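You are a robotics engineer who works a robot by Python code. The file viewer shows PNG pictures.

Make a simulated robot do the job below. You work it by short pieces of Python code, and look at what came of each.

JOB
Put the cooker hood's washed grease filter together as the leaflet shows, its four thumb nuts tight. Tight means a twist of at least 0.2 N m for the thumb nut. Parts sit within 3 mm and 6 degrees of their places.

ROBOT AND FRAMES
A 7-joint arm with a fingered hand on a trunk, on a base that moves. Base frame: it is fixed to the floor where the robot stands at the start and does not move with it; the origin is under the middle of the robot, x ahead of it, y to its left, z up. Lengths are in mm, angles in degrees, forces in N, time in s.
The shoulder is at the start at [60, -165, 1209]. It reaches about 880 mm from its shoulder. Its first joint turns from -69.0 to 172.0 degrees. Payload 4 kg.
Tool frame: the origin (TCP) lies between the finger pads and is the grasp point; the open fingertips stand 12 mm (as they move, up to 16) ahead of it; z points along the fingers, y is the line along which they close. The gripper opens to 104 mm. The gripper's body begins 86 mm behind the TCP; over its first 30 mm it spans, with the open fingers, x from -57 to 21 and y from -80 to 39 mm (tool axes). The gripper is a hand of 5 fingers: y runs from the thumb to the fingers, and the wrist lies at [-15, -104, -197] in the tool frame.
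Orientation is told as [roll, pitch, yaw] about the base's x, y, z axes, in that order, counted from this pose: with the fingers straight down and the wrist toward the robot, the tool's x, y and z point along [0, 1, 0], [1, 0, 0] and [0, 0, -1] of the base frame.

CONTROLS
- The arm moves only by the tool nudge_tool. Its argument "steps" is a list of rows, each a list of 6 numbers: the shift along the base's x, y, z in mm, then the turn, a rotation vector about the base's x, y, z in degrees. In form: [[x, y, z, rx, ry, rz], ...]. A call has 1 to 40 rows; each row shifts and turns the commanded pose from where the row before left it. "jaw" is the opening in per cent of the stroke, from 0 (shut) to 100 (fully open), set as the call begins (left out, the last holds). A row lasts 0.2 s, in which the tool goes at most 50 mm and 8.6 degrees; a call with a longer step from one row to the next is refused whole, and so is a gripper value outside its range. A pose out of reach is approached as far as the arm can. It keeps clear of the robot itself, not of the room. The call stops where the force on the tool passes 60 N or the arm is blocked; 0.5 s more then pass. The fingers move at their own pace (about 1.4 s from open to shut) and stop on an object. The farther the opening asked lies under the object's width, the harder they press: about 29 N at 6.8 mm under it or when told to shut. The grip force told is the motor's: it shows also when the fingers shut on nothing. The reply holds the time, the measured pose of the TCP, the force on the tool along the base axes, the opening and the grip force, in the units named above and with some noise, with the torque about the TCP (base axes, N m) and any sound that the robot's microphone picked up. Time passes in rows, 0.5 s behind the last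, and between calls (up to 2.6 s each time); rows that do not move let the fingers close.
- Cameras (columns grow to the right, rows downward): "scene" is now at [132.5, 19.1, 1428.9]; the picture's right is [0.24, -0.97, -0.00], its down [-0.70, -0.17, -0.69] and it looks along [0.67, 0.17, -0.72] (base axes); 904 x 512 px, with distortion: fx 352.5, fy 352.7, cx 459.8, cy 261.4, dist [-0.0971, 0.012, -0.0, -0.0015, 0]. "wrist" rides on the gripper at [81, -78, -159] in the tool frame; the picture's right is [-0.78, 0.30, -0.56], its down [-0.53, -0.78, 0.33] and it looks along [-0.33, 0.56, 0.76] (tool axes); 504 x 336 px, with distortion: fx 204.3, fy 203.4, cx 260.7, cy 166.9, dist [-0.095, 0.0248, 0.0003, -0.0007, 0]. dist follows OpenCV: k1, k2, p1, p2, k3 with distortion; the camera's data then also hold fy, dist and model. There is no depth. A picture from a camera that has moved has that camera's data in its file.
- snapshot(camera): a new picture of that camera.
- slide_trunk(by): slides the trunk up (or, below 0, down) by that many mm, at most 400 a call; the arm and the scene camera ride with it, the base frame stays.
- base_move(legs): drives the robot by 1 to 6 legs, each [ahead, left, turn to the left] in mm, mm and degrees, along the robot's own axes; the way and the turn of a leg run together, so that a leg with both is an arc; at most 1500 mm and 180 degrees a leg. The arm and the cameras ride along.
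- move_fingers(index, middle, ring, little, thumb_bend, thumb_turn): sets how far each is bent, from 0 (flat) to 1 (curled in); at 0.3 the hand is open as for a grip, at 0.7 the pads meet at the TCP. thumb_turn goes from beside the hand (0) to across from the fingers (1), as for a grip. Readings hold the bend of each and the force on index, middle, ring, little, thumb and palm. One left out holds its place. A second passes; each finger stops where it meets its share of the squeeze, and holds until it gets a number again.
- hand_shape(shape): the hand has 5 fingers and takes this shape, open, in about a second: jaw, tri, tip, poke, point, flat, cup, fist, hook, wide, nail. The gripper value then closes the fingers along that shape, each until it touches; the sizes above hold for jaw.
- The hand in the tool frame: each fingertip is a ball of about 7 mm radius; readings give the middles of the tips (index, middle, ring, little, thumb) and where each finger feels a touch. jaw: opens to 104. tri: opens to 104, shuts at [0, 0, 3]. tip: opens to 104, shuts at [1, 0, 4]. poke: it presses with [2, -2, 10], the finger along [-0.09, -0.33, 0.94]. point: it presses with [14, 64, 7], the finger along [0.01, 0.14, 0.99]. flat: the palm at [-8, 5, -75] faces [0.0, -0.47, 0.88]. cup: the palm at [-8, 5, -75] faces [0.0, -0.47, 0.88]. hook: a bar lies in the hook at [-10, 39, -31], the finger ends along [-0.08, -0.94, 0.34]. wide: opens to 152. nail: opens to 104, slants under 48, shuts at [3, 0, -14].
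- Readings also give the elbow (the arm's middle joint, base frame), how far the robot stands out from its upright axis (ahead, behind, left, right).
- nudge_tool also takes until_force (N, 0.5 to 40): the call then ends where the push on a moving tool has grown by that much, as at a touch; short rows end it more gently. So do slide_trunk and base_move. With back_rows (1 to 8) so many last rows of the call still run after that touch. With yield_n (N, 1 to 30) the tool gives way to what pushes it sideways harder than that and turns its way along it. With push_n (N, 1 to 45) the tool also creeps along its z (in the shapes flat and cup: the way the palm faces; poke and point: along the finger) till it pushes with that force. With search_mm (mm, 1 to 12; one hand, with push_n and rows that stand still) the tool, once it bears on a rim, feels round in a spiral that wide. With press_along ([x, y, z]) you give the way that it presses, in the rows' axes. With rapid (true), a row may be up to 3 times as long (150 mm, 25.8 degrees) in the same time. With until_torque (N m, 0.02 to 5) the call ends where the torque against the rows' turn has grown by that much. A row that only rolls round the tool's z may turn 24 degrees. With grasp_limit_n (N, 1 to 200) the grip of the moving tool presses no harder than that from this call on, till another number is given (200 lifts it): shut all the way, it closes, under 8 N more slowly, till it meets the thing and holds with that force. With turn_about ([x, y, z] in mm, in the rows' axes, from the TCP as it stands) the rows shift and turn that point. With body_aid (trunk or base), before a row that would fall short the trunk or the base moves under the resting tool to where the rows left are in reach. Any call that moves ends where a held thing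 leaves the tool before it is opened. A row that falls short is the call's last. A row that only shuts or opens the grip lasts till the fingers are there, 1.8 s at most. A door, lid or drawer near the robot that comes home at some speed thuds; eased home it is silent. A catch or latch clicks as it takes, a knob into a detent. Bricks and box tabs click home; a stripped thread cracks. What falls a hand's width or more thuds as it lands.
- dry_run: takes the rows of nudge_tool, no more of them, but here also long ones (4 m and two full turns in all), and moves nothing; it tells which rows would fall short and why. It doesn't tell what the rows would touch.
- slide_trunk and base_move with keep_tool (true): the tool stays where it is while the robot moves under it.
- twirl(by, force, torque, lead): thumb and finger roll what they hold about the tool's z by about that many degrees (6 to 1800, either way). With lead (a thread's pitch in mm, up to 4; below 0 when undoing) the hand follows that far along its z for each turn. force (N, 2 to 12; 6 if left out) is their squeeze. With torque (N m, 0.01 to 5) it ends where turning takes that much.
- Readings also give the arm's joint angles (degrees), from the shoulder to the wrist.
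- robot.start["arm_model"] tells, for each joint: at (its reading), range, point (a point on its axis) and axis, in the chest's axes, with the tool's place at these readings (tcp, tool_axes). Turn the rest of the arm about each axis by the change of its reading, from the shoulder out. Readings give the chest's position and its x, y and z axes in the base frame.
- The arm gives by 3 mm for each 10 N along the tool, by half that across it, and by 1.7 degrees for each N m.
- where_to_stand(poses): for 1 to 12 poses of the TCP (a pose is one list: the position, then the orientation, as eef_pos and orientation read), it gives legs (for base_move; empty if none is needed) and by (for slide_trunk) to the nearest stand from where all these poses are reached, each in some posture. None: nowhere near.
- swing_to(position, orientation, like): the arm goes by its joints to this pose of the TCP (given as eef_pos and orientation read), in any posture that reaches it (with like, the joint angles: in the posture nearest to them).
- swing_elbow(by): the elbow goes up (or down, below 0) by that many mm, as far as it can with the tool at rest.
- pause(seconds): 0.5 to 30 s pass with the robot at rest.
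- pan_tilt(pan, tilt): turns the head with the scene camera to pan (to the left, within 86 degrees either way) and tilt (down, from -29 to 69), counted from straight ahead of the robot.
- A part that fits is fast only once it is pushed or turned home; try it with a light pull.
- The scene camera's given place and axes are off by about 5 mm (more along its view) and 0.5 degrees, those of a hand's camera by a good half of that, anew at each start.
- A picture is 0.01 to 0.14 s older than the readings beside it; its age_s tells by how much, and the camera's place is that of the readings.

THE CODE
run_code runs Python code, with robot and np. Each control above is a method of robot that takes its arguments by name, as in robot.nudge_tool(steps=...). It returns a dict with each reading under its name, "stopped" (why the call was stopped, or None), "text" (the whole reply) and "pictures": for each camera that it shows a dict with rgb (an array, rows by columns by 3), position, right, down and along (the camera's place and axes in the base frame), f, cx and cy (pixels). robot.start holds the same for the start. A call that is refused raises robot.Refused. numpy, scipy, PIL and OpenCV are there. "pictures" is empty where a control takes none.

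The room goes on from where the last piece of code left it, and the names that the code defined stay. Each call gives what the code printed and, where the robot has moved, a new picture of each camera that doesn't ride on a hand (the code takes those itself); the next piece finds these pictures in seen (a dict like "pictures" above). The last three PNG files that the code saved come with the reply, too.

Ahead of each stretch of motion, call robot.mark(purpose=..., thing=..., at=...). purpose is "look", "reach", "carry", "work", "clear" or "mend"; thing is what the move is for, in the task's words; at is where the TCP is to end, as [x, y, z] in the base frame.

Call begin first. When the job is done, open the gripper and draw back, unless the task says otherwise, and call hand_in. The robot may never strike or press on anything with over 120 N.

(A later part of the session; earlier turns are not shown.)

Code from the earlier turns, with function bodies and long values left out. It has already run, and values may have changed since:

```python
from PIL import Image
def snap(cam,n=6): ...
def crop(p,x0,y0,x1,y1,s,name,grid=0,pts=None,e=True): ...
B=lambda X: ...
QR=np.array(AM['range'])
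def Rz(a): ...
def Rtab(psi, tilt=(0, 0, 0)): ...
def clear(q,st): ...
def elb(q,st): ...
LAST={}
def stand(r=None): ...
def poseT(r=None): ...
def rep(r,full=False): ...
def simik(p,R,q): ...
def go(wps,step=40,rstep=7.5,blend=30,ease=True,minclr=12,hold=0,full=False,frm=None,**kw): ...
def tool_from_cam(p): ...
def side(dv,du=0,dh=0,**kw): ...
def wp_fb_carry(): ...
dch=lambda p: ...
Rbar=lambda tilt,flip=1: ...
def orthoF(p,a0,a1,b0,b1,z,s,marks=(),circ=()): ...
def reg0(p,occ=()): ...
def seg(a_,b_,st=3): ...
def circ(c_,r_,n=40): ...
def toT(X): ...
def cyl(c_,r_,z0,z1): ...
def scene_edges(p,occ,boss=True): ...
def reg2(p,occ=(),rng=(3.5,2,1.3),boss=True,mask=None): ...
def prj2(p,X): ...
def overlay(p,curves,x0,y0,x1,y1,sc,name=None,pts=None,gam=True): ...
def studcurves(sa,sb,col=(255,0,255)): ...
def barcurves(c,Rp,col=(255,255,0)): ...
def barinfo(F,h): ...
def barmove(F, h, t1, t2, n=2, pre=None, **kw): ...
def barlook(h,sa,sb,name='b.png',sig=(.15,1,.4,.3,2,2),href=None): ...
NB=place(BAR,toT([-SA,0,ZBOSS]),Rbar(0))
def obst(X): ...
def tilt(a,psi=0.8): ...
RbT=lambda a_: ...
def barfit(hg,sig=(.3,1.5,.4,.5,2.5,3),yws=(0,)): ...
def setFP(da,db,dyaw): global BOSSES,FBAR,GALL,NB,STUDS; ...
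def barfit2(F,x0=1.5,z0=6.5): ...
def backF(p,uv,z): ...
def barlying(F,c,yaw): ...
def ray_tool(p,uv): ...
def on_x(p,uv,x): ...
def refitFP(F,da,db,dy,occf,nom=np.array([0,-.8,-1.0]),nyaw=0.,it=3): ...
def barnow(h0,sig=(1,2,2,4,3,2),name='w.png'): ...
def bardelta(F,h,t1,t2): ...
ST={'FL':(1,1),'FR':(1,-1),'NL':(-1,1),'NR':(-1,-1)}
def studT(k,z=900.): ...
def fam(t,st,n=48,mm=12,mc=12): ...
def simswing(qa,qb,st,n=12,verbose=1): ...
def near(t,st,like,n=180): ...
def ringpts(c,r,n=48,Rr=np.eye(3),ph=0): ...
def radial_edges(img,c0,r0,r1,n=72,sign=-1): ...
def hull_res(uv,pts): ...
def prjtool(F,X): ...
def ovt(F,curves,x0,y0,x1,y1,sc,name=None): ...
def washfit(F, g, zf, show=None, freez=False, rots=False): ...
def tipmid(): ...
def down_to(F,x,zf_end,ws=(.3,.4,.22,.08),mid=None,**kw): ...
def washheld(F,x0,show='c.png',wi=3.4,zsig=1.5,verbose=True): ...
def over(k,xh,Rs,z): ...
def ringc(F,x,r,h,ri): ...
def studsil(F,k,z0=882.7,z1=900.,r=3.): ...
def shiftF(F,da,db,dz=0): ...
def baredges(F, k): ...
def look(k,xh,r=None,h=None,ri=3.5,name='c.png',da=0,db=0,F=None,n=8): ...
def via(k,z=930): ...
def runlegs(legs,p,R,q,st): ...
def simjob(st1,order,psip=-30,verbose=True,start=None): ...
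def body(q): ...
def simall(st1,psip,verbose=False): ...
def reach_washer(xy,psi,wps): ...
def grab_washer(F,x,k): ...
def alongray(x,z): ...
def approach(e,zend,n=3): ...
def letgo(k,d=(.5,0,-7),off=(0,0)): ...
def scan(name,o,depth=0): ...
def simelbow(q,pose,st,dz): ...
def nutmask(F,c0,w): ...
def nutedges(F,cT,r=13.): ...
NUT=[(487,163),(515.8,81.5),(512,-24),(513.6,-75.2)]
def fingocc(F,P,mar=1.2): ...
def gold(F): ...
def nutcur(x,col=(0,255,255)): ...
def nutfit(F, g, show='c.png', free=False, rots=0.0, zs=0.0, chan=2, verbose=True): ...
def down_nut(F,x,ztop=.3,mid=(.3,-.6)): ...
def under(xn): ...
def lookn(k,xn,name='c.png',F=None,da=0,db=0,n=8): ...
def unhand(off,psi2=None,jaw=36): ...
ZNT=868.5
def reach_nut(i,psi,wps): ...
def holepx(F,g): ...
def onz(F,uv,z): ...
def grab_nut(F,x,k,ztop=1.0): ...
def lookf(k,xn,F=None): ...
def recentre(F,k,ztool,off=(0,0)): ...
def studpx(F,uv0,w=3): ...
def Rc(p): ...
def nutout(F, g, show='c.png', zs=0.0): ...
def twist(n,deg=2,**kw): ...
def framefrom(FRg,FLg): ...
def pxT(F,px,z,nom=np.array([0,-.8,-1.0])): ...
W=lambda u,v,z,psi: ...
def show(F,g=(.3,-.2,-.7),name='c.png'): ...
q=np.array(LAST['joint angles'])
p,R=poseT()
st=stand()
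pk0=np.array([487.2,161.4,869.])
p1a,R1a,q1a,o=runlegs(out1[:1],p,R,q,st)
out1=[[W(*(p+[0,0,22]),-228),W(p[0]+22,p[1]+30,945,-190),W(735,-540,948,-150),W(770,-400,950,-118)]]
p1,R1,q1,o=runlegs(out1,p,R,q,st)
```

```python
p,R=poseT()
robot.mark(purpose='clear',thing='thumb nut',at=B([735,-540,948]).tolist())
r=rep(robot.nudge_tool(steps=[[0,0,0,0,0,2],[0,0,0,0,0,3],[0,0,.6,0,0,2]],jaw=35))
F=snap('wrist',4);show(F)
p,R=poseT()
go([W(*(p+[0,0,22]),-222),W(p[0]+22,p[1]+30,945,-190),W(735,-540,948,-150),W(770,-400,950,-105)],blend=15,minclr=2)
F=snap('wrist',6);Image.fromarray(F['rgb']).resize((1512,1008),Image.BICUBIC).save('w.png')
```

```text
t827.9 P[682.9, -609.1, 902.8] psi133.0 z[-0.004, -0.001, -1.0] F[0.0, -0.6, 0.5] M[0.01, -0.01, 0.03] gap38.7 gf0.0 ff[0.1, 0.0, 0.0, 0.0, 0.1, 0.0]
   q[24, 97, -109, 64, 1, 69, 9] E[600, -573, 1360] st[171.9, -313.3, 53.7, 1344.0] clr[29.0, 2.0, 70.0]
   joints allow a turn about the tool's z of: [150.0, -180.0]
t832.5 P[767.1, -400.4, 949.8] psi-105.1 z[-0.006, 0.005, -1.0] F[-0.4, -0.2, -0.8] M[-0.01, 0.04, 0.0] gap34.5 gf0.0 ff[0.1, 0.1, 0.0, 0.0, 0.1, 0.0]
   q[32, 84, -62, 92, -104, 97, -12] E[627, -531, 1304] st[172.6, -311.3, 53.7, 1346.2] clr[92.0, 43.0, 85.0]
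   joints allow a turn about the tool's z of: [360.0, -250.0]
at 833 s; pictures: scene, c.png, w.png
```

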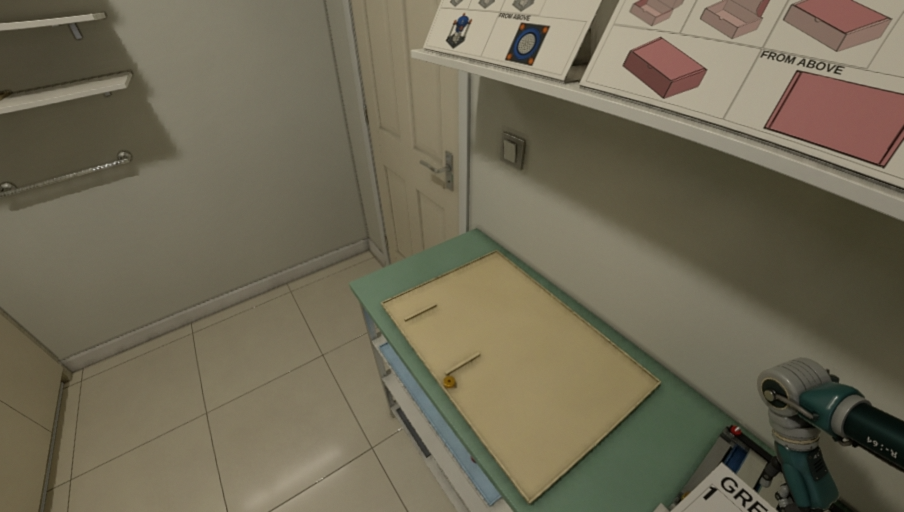

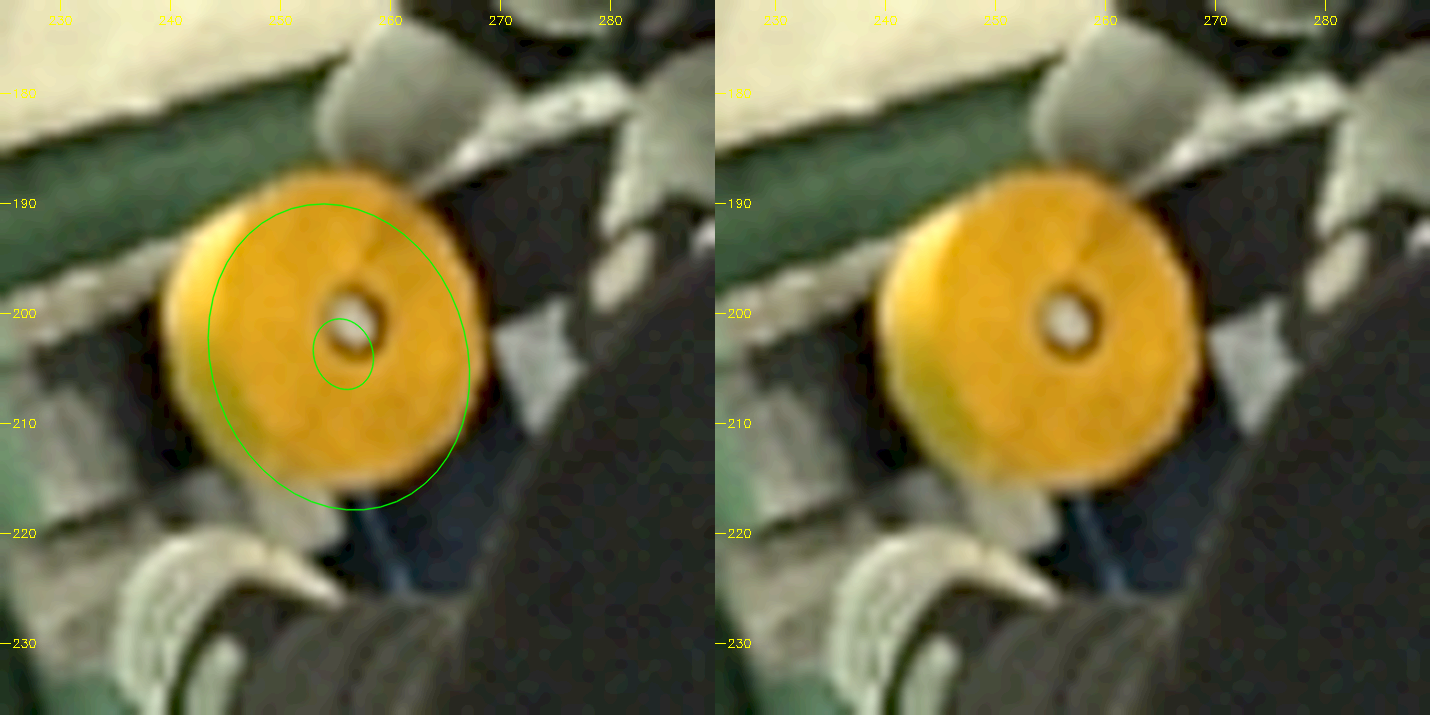

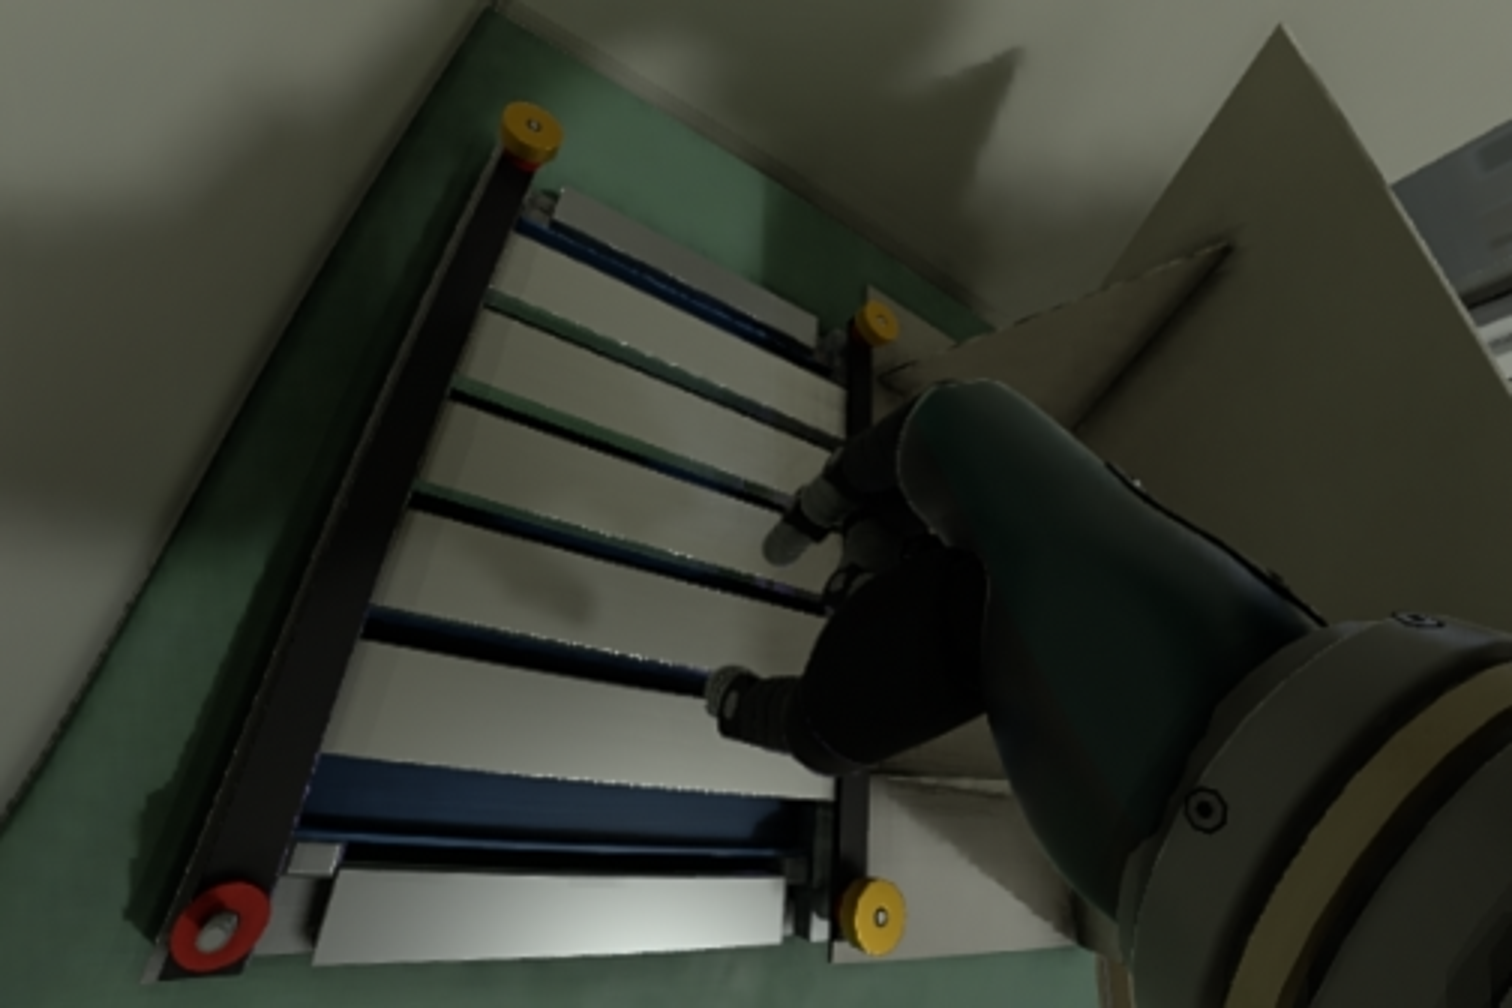

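```python
FOV=F
F['off']=np.zeros(3);reg2(F,NB+FBAR)
print([ (k,prj2(F,studT(k,900))[0].round(1).tolist()) for k in ST])
cur=[(ringpts(studT(k,900),3),(0,255,0)) for k in ST]+[(ringpts(studT(k,900),13),(0,255,255)) for k in ('FR','NL','NR')]
ims=[]
for k in ST:
    u_,v_=prj2(F,studT(k,900))[0].astype(int);v_=min(v_,336-23);ims.append(overlay(F,cur,u_-22,v_-22,u_+22,v_+22,9))
Image.fromarray(np.hstack(ims)).save('c.png')
NUT[0]=(487.2,161.4)
q=np.array(LAST['joint angles']);p,R=poseT();st=stand()
for dv in (75,90):
    st2=(st[0],st[1]+dv,st[2],st[3]);pp=p+[0,dv,0]
    legs=[[W(740,-130,945,-70),W(*(pk0+[12,-8,52]),-66),W(*pk0,-66)],[W(*(pk0+[0,0,60]),-66),W(790,-150,945,-10),W(*studT('FL',935),10)],[W(*studT('FL',900),10)],[W(*studT('FL',900),-55)],[W(*studT('FL',900),15)]]
    print(*['     '+str(x_) for x_ in runlegs(legs,pp,R,q,st2)[3]],sep='\n')
```

```text
reg2 [ 1.18 -0.81 -1.52 -0.04 -0.02  0.09] 456 0.28 tool in frame [-10.97  56.05 948.11]
[('FL', [70.9, 311.8]), ('FR', [177.2, 41.9]), ('NL', [292.8, 304.7]), ('NR', [292.9, 106.7])]
     ([60, 1, -90, 51, -118, 108, -6], [41.0, 49.0, 92.0, 0.0], True, 8, 98)
     ([70, 96, -112, 91, -141, 28, -99], [52.0, 12.0, 67.0, 1.0], True, 9, 28)
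     ([69, 91, -117, 86, -149, 24, -87], [71.0, 12.0, 75.0, 15.0], True, 12, 24)
     ([71, 77, -113, 79, -124, 68, -49], [69.0, 7.0, 71.0, 15.0], True, 6, 27)
     ([69, 91, -117, 85, -148, 19, -92], [69.0, 10.0, 71.0, 15.0], True, 6, 19)
     ([60, 4, -91, 57, -117, 108, -4], [42.0, 49.0, 92.0, 0.0], True, 8, 98)
     ([69, 97, -112, 90, -140, 26, -100], [52.0, 12.0, 67.0, 1.0], True, 10, 26)
     ([69, 92, -118, 86, -149, 22, -88], [70.0, 12.0, 76.0, 15.0], True, 13, 22)
     ([71, 79, -114, 80, -124, 67, -50], [68.0, 7.0, 71.0, 15.0], True, 6, 25)
     ([69, 93, -118, 85, -149, 18, -93], [68.0, 10.0, 71.0, 15.0], True, 6, 18)
at 833 s; pictures: c.png
```

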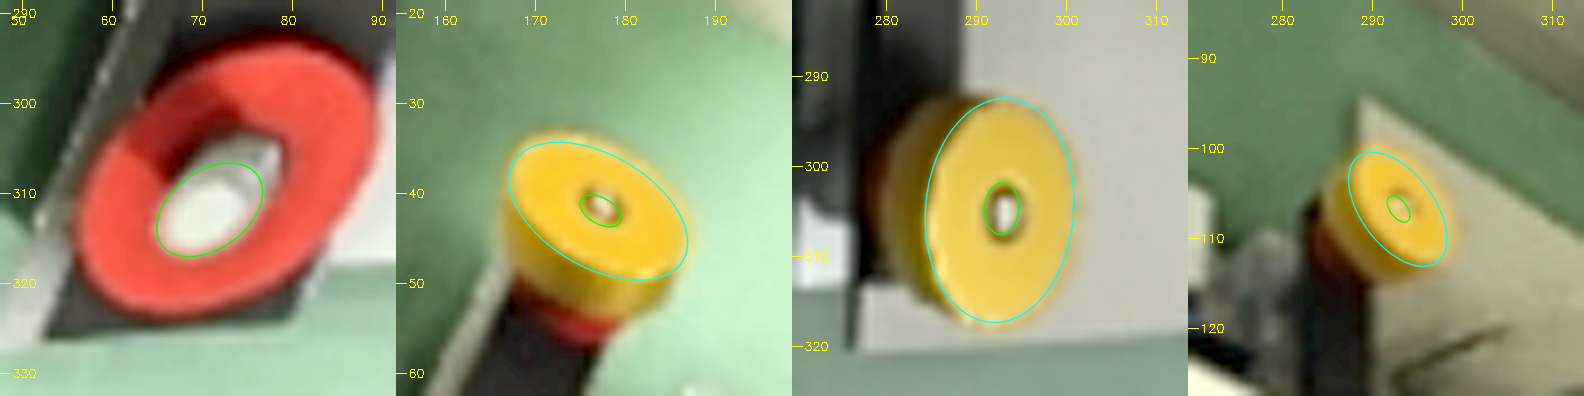

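```python
robot.mark(purpose='reach',thing='thumb nut',at=B(pk0).tolist())
side(80)
Rw=Rtab(-66);Np=np.r_[NUT[0],ZNT+.5]-Rw@np.array([.3,-.6,0])
go([W(740,-130,945,-70),(Np+[14,-12,52],Rw),(Np+[0,0,24],Rw)],blend=30,jaw=36,grasp_limit_n=8)
F=snap('wrist',8);t,R=tool_from_cam(F);x=nutfit(F,R.T@(np.r_[NUT[0],ZNT]-t));print('table',(t+R@x[:3]).round(1),tipmid(),LAST['fingertips'])
Image.fromarray(F['rgb']).resize((1512,1008),Image.BICUBIC).save('w.png')
```

```text
t834.1 P[767.7, -317.9, 950.3] psi-104.9 z[-0.005, 0.007, -1.0] F[0.6, -0.2, -0.6] M[0.02, -0.03, -0.01] gap34.2 gf0.1 ff[0.0, 0.0, 0.1, 0.1, 0.0, 0.0]
   q[32, 84, -62, 92, -104, 97, -12] E[629, -450, 1304] st[170.5, -229.1, 53.8, 1345.4] clr[90.0, 45.0, 87.0]
t837.7 P[485.7, 161.7, 893.0] psi-66.0 z[0.0, 0.0, -1.0] F[0.5, 0.1, 0.6] M[-0.03, 0.01, -0.02] gap34.2 gf0.0 ff[0.0, 0.0, 0.1, 0.1, 0.0, 0.1]
   q[72, 4, -110, 60, -96, 101, 0] E[527, -20, 1236] st[168.6, -227.1, 53.8, 1345.2] clr[232.0, 350.0, 206.0]
   joints allow a turn about the tool's z of: [180.0, -190.0]
nut top in tool [ 1.23  0.37 23.9  -0.    0.    6.31 13.04  8.5   2.67] res 0.74 118
table [488.  161.3 868.5] [ 0.05 -0.45  4.4 ] [[-0.2, 25.6, 5.1], [-8.8, -4.2, -46.3], [-25.6, -6.9, -55.7], [-36.6, -7.9, -61.9], [0.3, -26.5, 3.7]]
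at 838 s; pictures: scene, c.png, w.png
```

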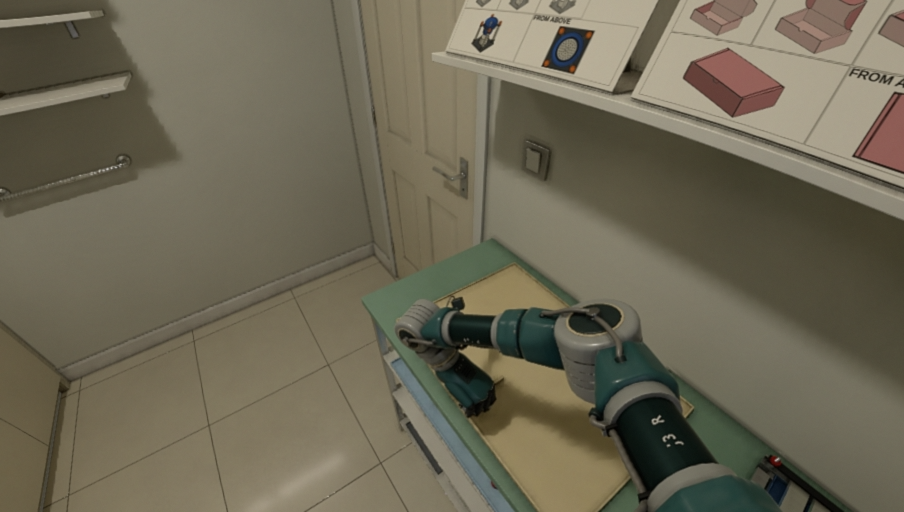

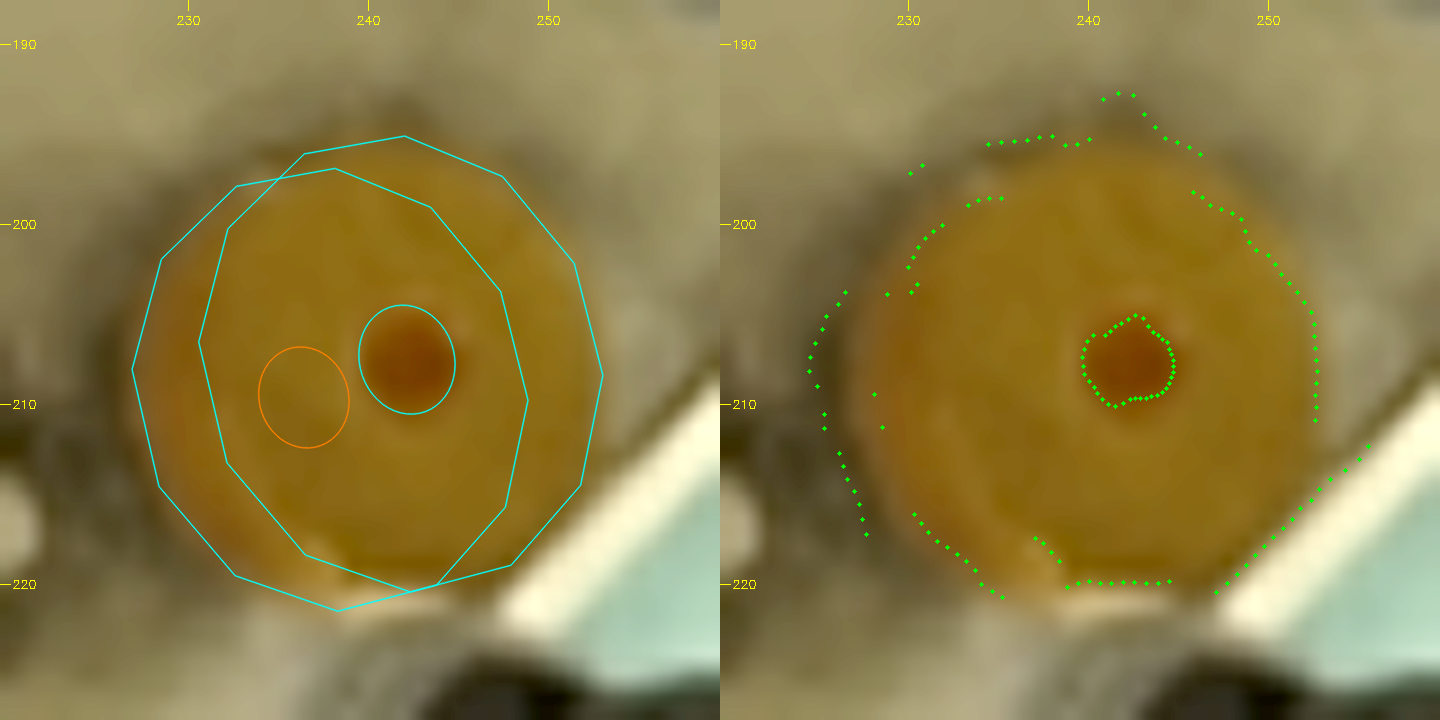

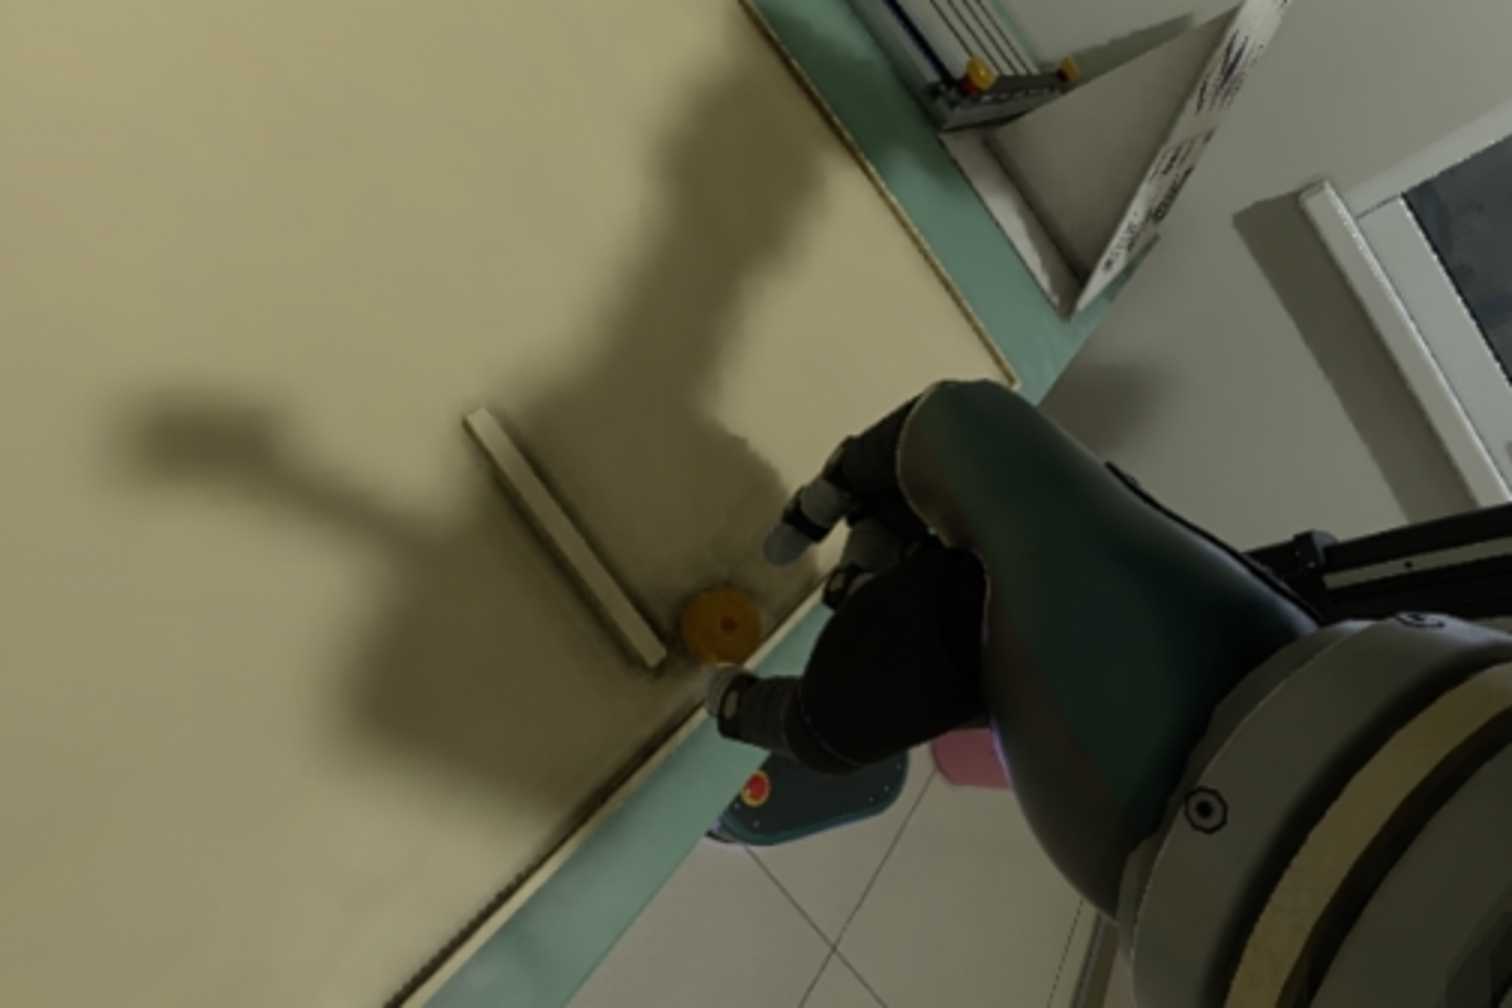

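```python
c_=onz(F,(242.3,207.7),24.7);print(c_);x[:2]=c_[:2]
F,xn=grab_nut(F,x,'FL',ztop=.4)
```

```text
[ 0.62628355  0.59026794 24.7       ]
t838.9 P[487.2, 161.5, 872.8] psi-65.9 z[-0.003, 0.006, -1.0] F[-0.1, -0.2, 6.6] M[0.16, 0.09, 0.03] gap34.9 gf0.1 ff[0.1, 0.0, 0.0, 0.0, 6.3, 0.0]
   q[70, 3, -110, 56, -97, 98, -1] E[520, -20, 1224] st[168.5, -227.0, 53.8, 1344.9] clr[230.0, 358.0, 221.0]
   touch: [-, -, -, -, [-5.4, -28.0, 11.1]] / joints allow a turn about the tool's z of: [180.0, -190.0]
   tips[[-0.2, 25.6, 5.1], [-8.8, -4.2, -46.3], [-25.6, -6.9, -55.7], [-36.6, -7.9, -61.9], [0.3, -26.5, 3.7]] bend[0.55, 0.93, 0.95, 0.96, 0.56, 1.0]
[None, None, None, None, [-5.4, -28.0, 11.1]]
before [253.6 205.4] [ 1.21 -2.21  0.4 ]
t840.6 P[487.7, 161.6, 870.0] psi-65.9 z[0.0, 0.004, -1.0] F[-1.2, 1.5, 2.6] M[0.0, 0.0, 0.01] gap18.5 gf8.4 ff[8.1, 0.0, 0.0, 0.0, 9.6, 0.0]
   q[70, 2, -110, 56, -97, 98, -1] E[521, -17, 1224] st[168.9, -227.0, 53.8, 1345.3] clr[230.0, 358.0, 221.0]
   mean force: [-0.19, 1.56, 5.42] / touch: [[1.4, 7.8, 4.4], -, -, -, [0.3, -16.8, 2.3]] / joints allow a turn about the tool's z of: [180.0, -190.0]
t841.9 P[487.4, 160.4, 891.7] psi-65.9 z[-0.001, 0.002, -1.0] F[0.6, 0.4, 0.7] M[-0.02, 0.02, 0.01] gap17.1 gf7.9 ff[8.3, 0.1, 0.0, 0.0, 7.7, 0.0]
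   q[72, 4, -110, 60, -96, 100, 0] E[528, -22, 1232] st[169.4, -227.0, 53.8, 1345.3] clr[230.0, 348.0, 206.0]
   touch: [[0.3, 8.4, 4.3], -, -, -, [0.9, -16.7, 5.2]] / joints allow a turn about the tool's z of: [180.0, -190.0]
   tips[[0.5, 12.8, 4.0], [-9.3, -1.5, -58.5], [-25.0, -4.9, -65.5], [-36.5, -5.1, -70.2], [0.1, -21.4, 3.0]] bend[0.65, 1.0, 1.0, 1.0, 0.59, 1.0]
held [252.  208.4] [ 1.81 -5.66  0.4   0.    0.   20.  ]
at 842 s; pictures: scene, c.png
```

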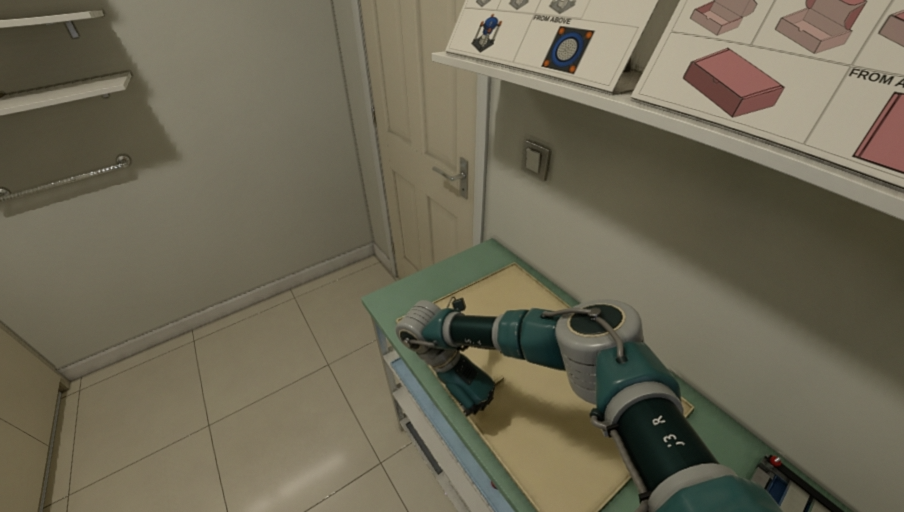

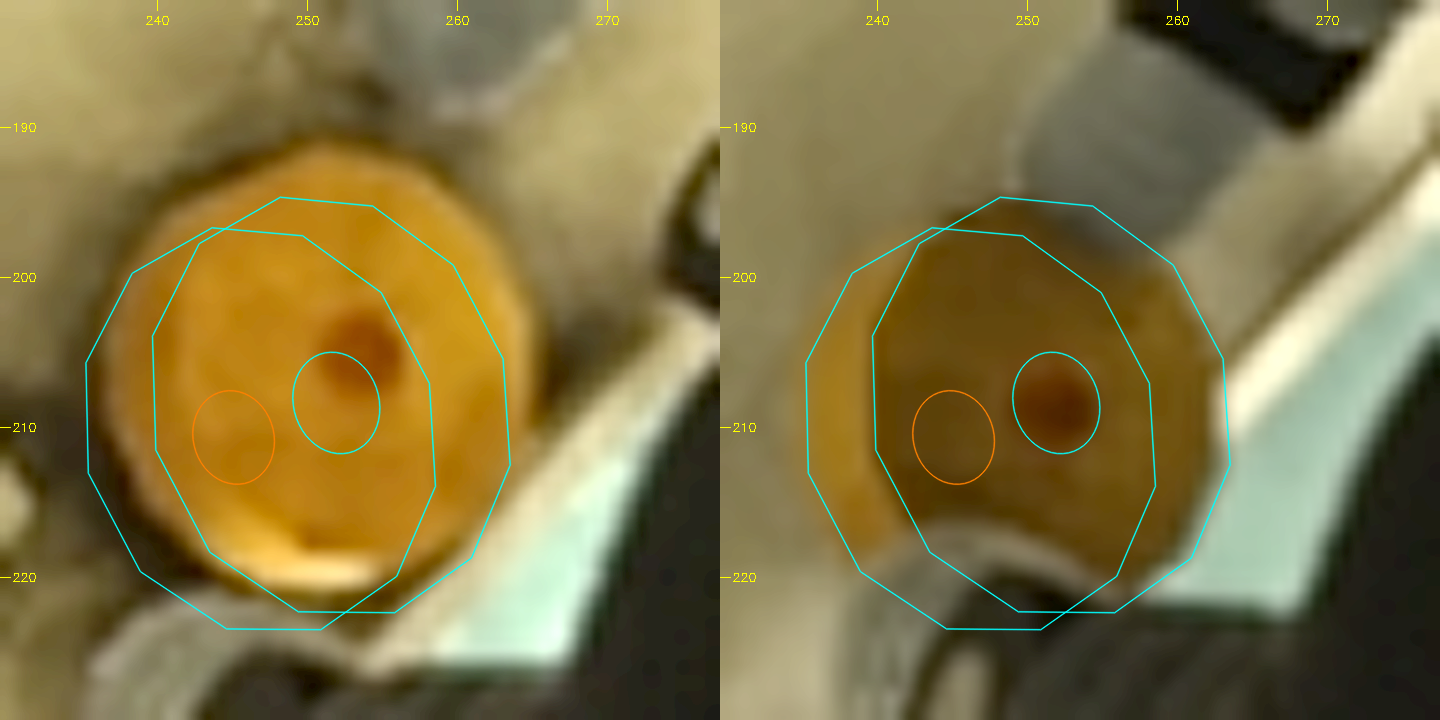

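```python
xn=np.r_[onz(F,[252.0,208.4],2.5),0,0,20];print(xn)
Rs=Rtab(8);p,R=poseT()
robot.mark(purpose='carry',thing='thumb nut',at=B(over('FL',under(xn),Rs,894)).tolist())
go([(p+[12,-12,40],R),W(790,-150,948,-10),(over('FL',under(xn),Rs,924)+[-1.2,.8,1.5],Rs)],blend=30,minclr=8,full=True)
F=snap('wrist',8);hp=holepx(F,xn[:3]);print(hp);xn=np.r_[onz(F,hp,2.5),0,0,20];print(xn)
F,e=lookn('FL',xn,F=F)
Image.fromarray(F['rgb']).resize((1512,1008),Image.BICUBIC).save('w.png')
```

```text
[ 0.73165041 -4.72171208  2.5         0.          0.         20.        ]
t844.2 P[673.1, -29.0, 943.2] psi-32.3 z[-0.005, -0.007, -1.0] F[-0.1, -0.2, 0.2] M[-0.01, -0.03, 0.01] gap0.3 gf0.1 ff[0.1, 0.1, 0.0, 0.0, 0.0, 0.0]
   q[88, 49, -124, 106, -122, 89, -26] E[670, -233, 1322] st[169.5, -226.3, 53.8, 1343.7] clr[153.0, 208.0, 51.0]
   STOP stopped in row 10: the held thing left the tool; the commanded pose is now the measured one
   joints allow a turn about the tool's z of: [230.0, -110.0] / stopped in row 10: the held thing left the tool; the commanded pose is now the measured one
   tips[[0.9, 5.1, 4.8], [-8.7, -4.1, -48.0], [-24.6, -6.6, -54.9], [-36.1, -7.7, -62.5], [0.1, -12.8, 3.0]] bend[0.68, 0.93, 0.95, 0.96, 0.67, 1.0]
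[255.25 210.35]
[-3.10332859 -4.77451274  2.5         0.          0.         20.        ]
reg2 [-1.31  0.22 -1.09 -0.01  0.    0.08] 98 0.11 tool in frame [-100.53  427.54  941.62]
bar edges [[-2.6, 0.18, 46.0], [0.7, 0.04, 46.0]]  underside - stud [-208.8   277.54   26.65]
at 844 s; pictures: scene, c.png, w.png
```

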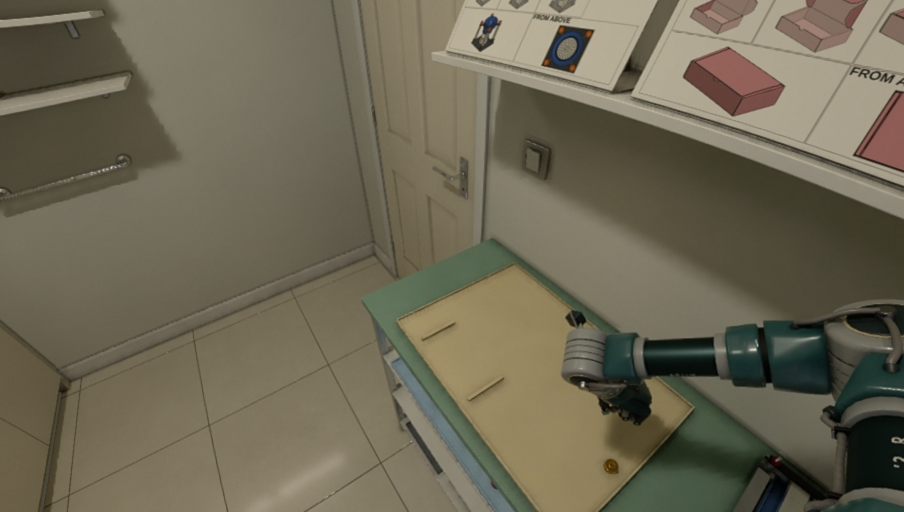

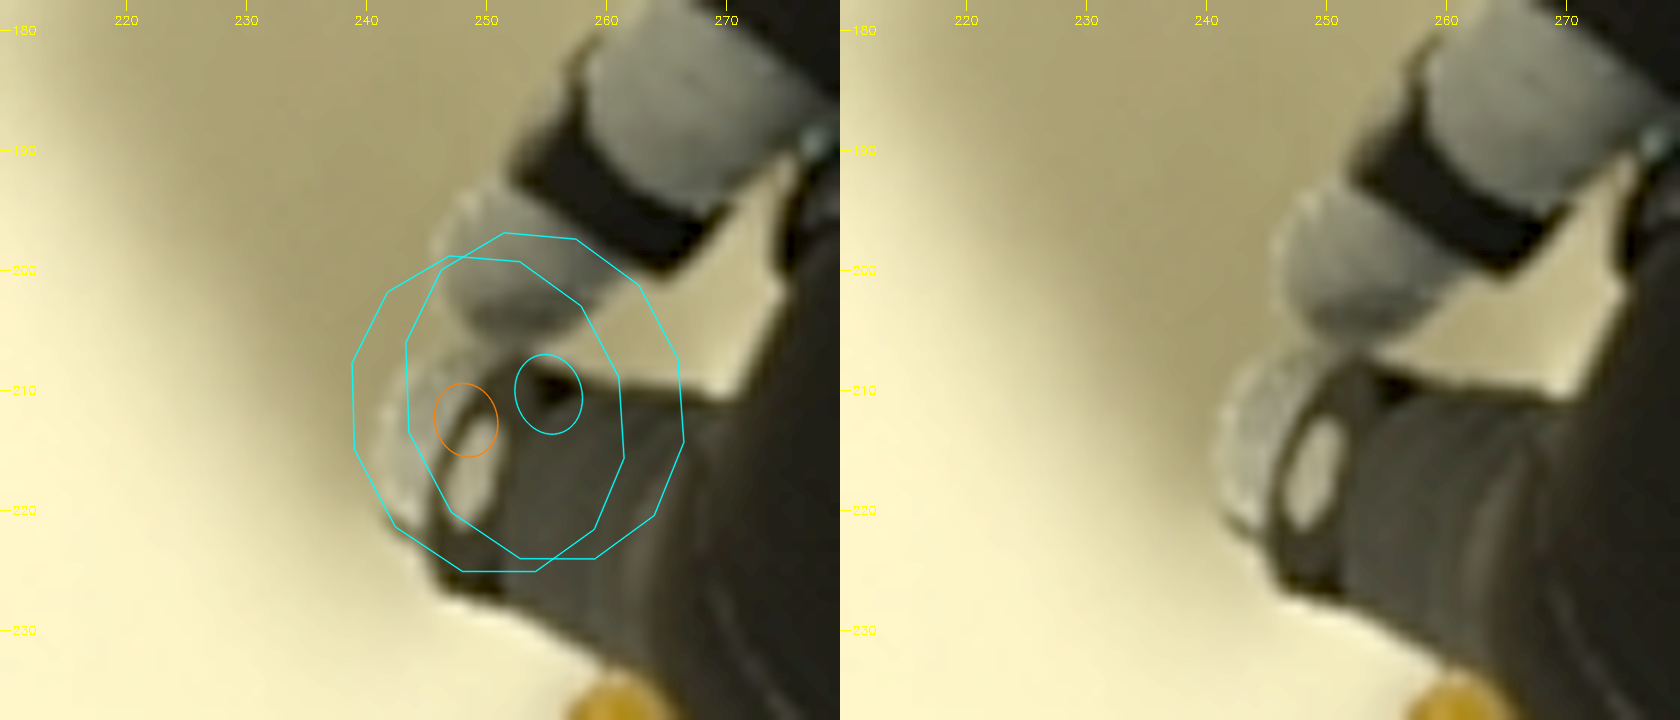

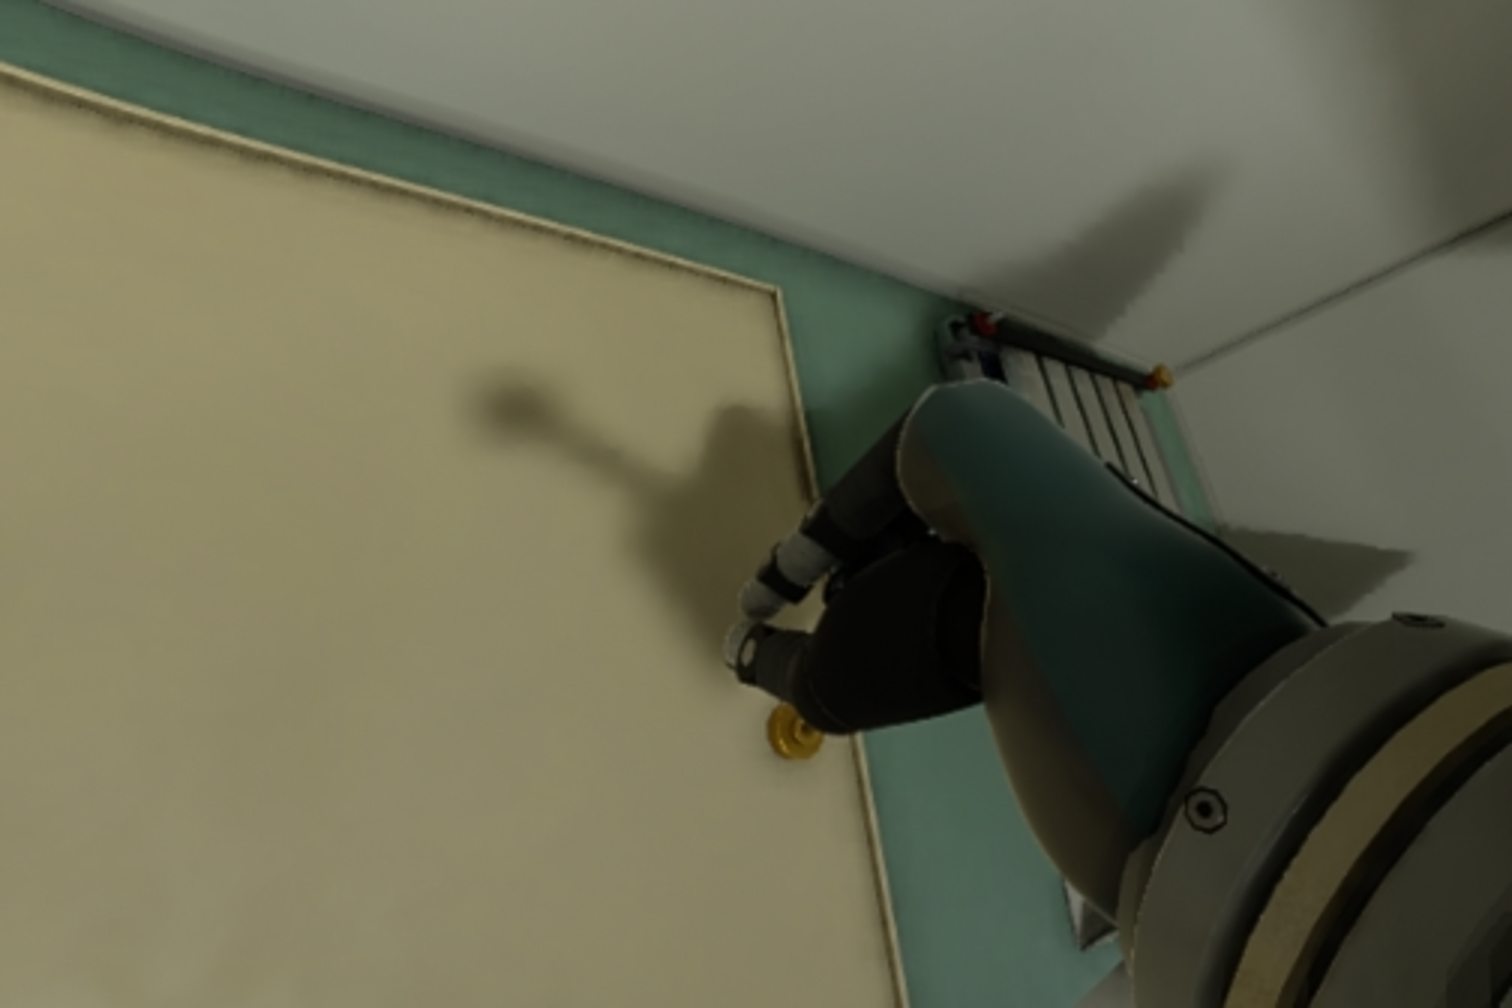

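```python
S=snap('scene',12);F=snap('wrist',12)
a=crop(F,245,222,290,267,18,None,grid=10);b=crop(S,596,451,626,481,27,None,grid=10)
Image.fromarray(np.hstack([a,b])).save('c.png')
print(LAST['text'])
print(pxT(F,(266,244),864,np.zeros(3)))
```

```text
t: 844.2
eef_pos: [672.4, 41.5, 943.2]
orientation: [-0.5, 0.0, -26.3]
contact_force: [-0.1, -0.2, 0.2]
ft_torque: [-0.01, -0.03, 0.01]
finger_gap: 0.3
finger_force: 0.1
shape: tip
bend: [0.68, 0.93, 0.95, 0.96, 0.67, 1.0]
finger forces: [0.1, 0.1, 0.0, 0.0, 0.0, 0.0]
fingertips: [[0.9, 5.1, 4.8], [-8.7, -4.1, -48.0], [-24.6, -6.6, -54.9], [-36.1, -7.7, -62.5], [0.1, -12.8, 3.0]]
joint angles: [87.8, 48.9, -124.2, 106.5, -121.6, 89.1, -26.2]
elbow: [691.1, -161.8, 1322.4]
joints allow a turn about the tool's z of: [230.0, -110.0]
trunk travel left (down, up): [-840.0, 70.0]
robot x, y, heading: [190.3, -210.1, 59.9]
stands out: [491.0, 240.0, 240.0, 491.0]
chest position: [192.2, -207.3, 1343.7]
chest axes: [[0.503, 0.8643, -0.0037], [-0.8643, 0.503, 0.0013], [0.003, 0.0026, 1.0]]
head pan, tilt: [0.3, 39.5]
stopped in row 10: the held thing left the tool; the commanded pose is now the measured one
[629.63825972 -91.02557212 864.        ]
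at 844 s; pictures: c.png
```

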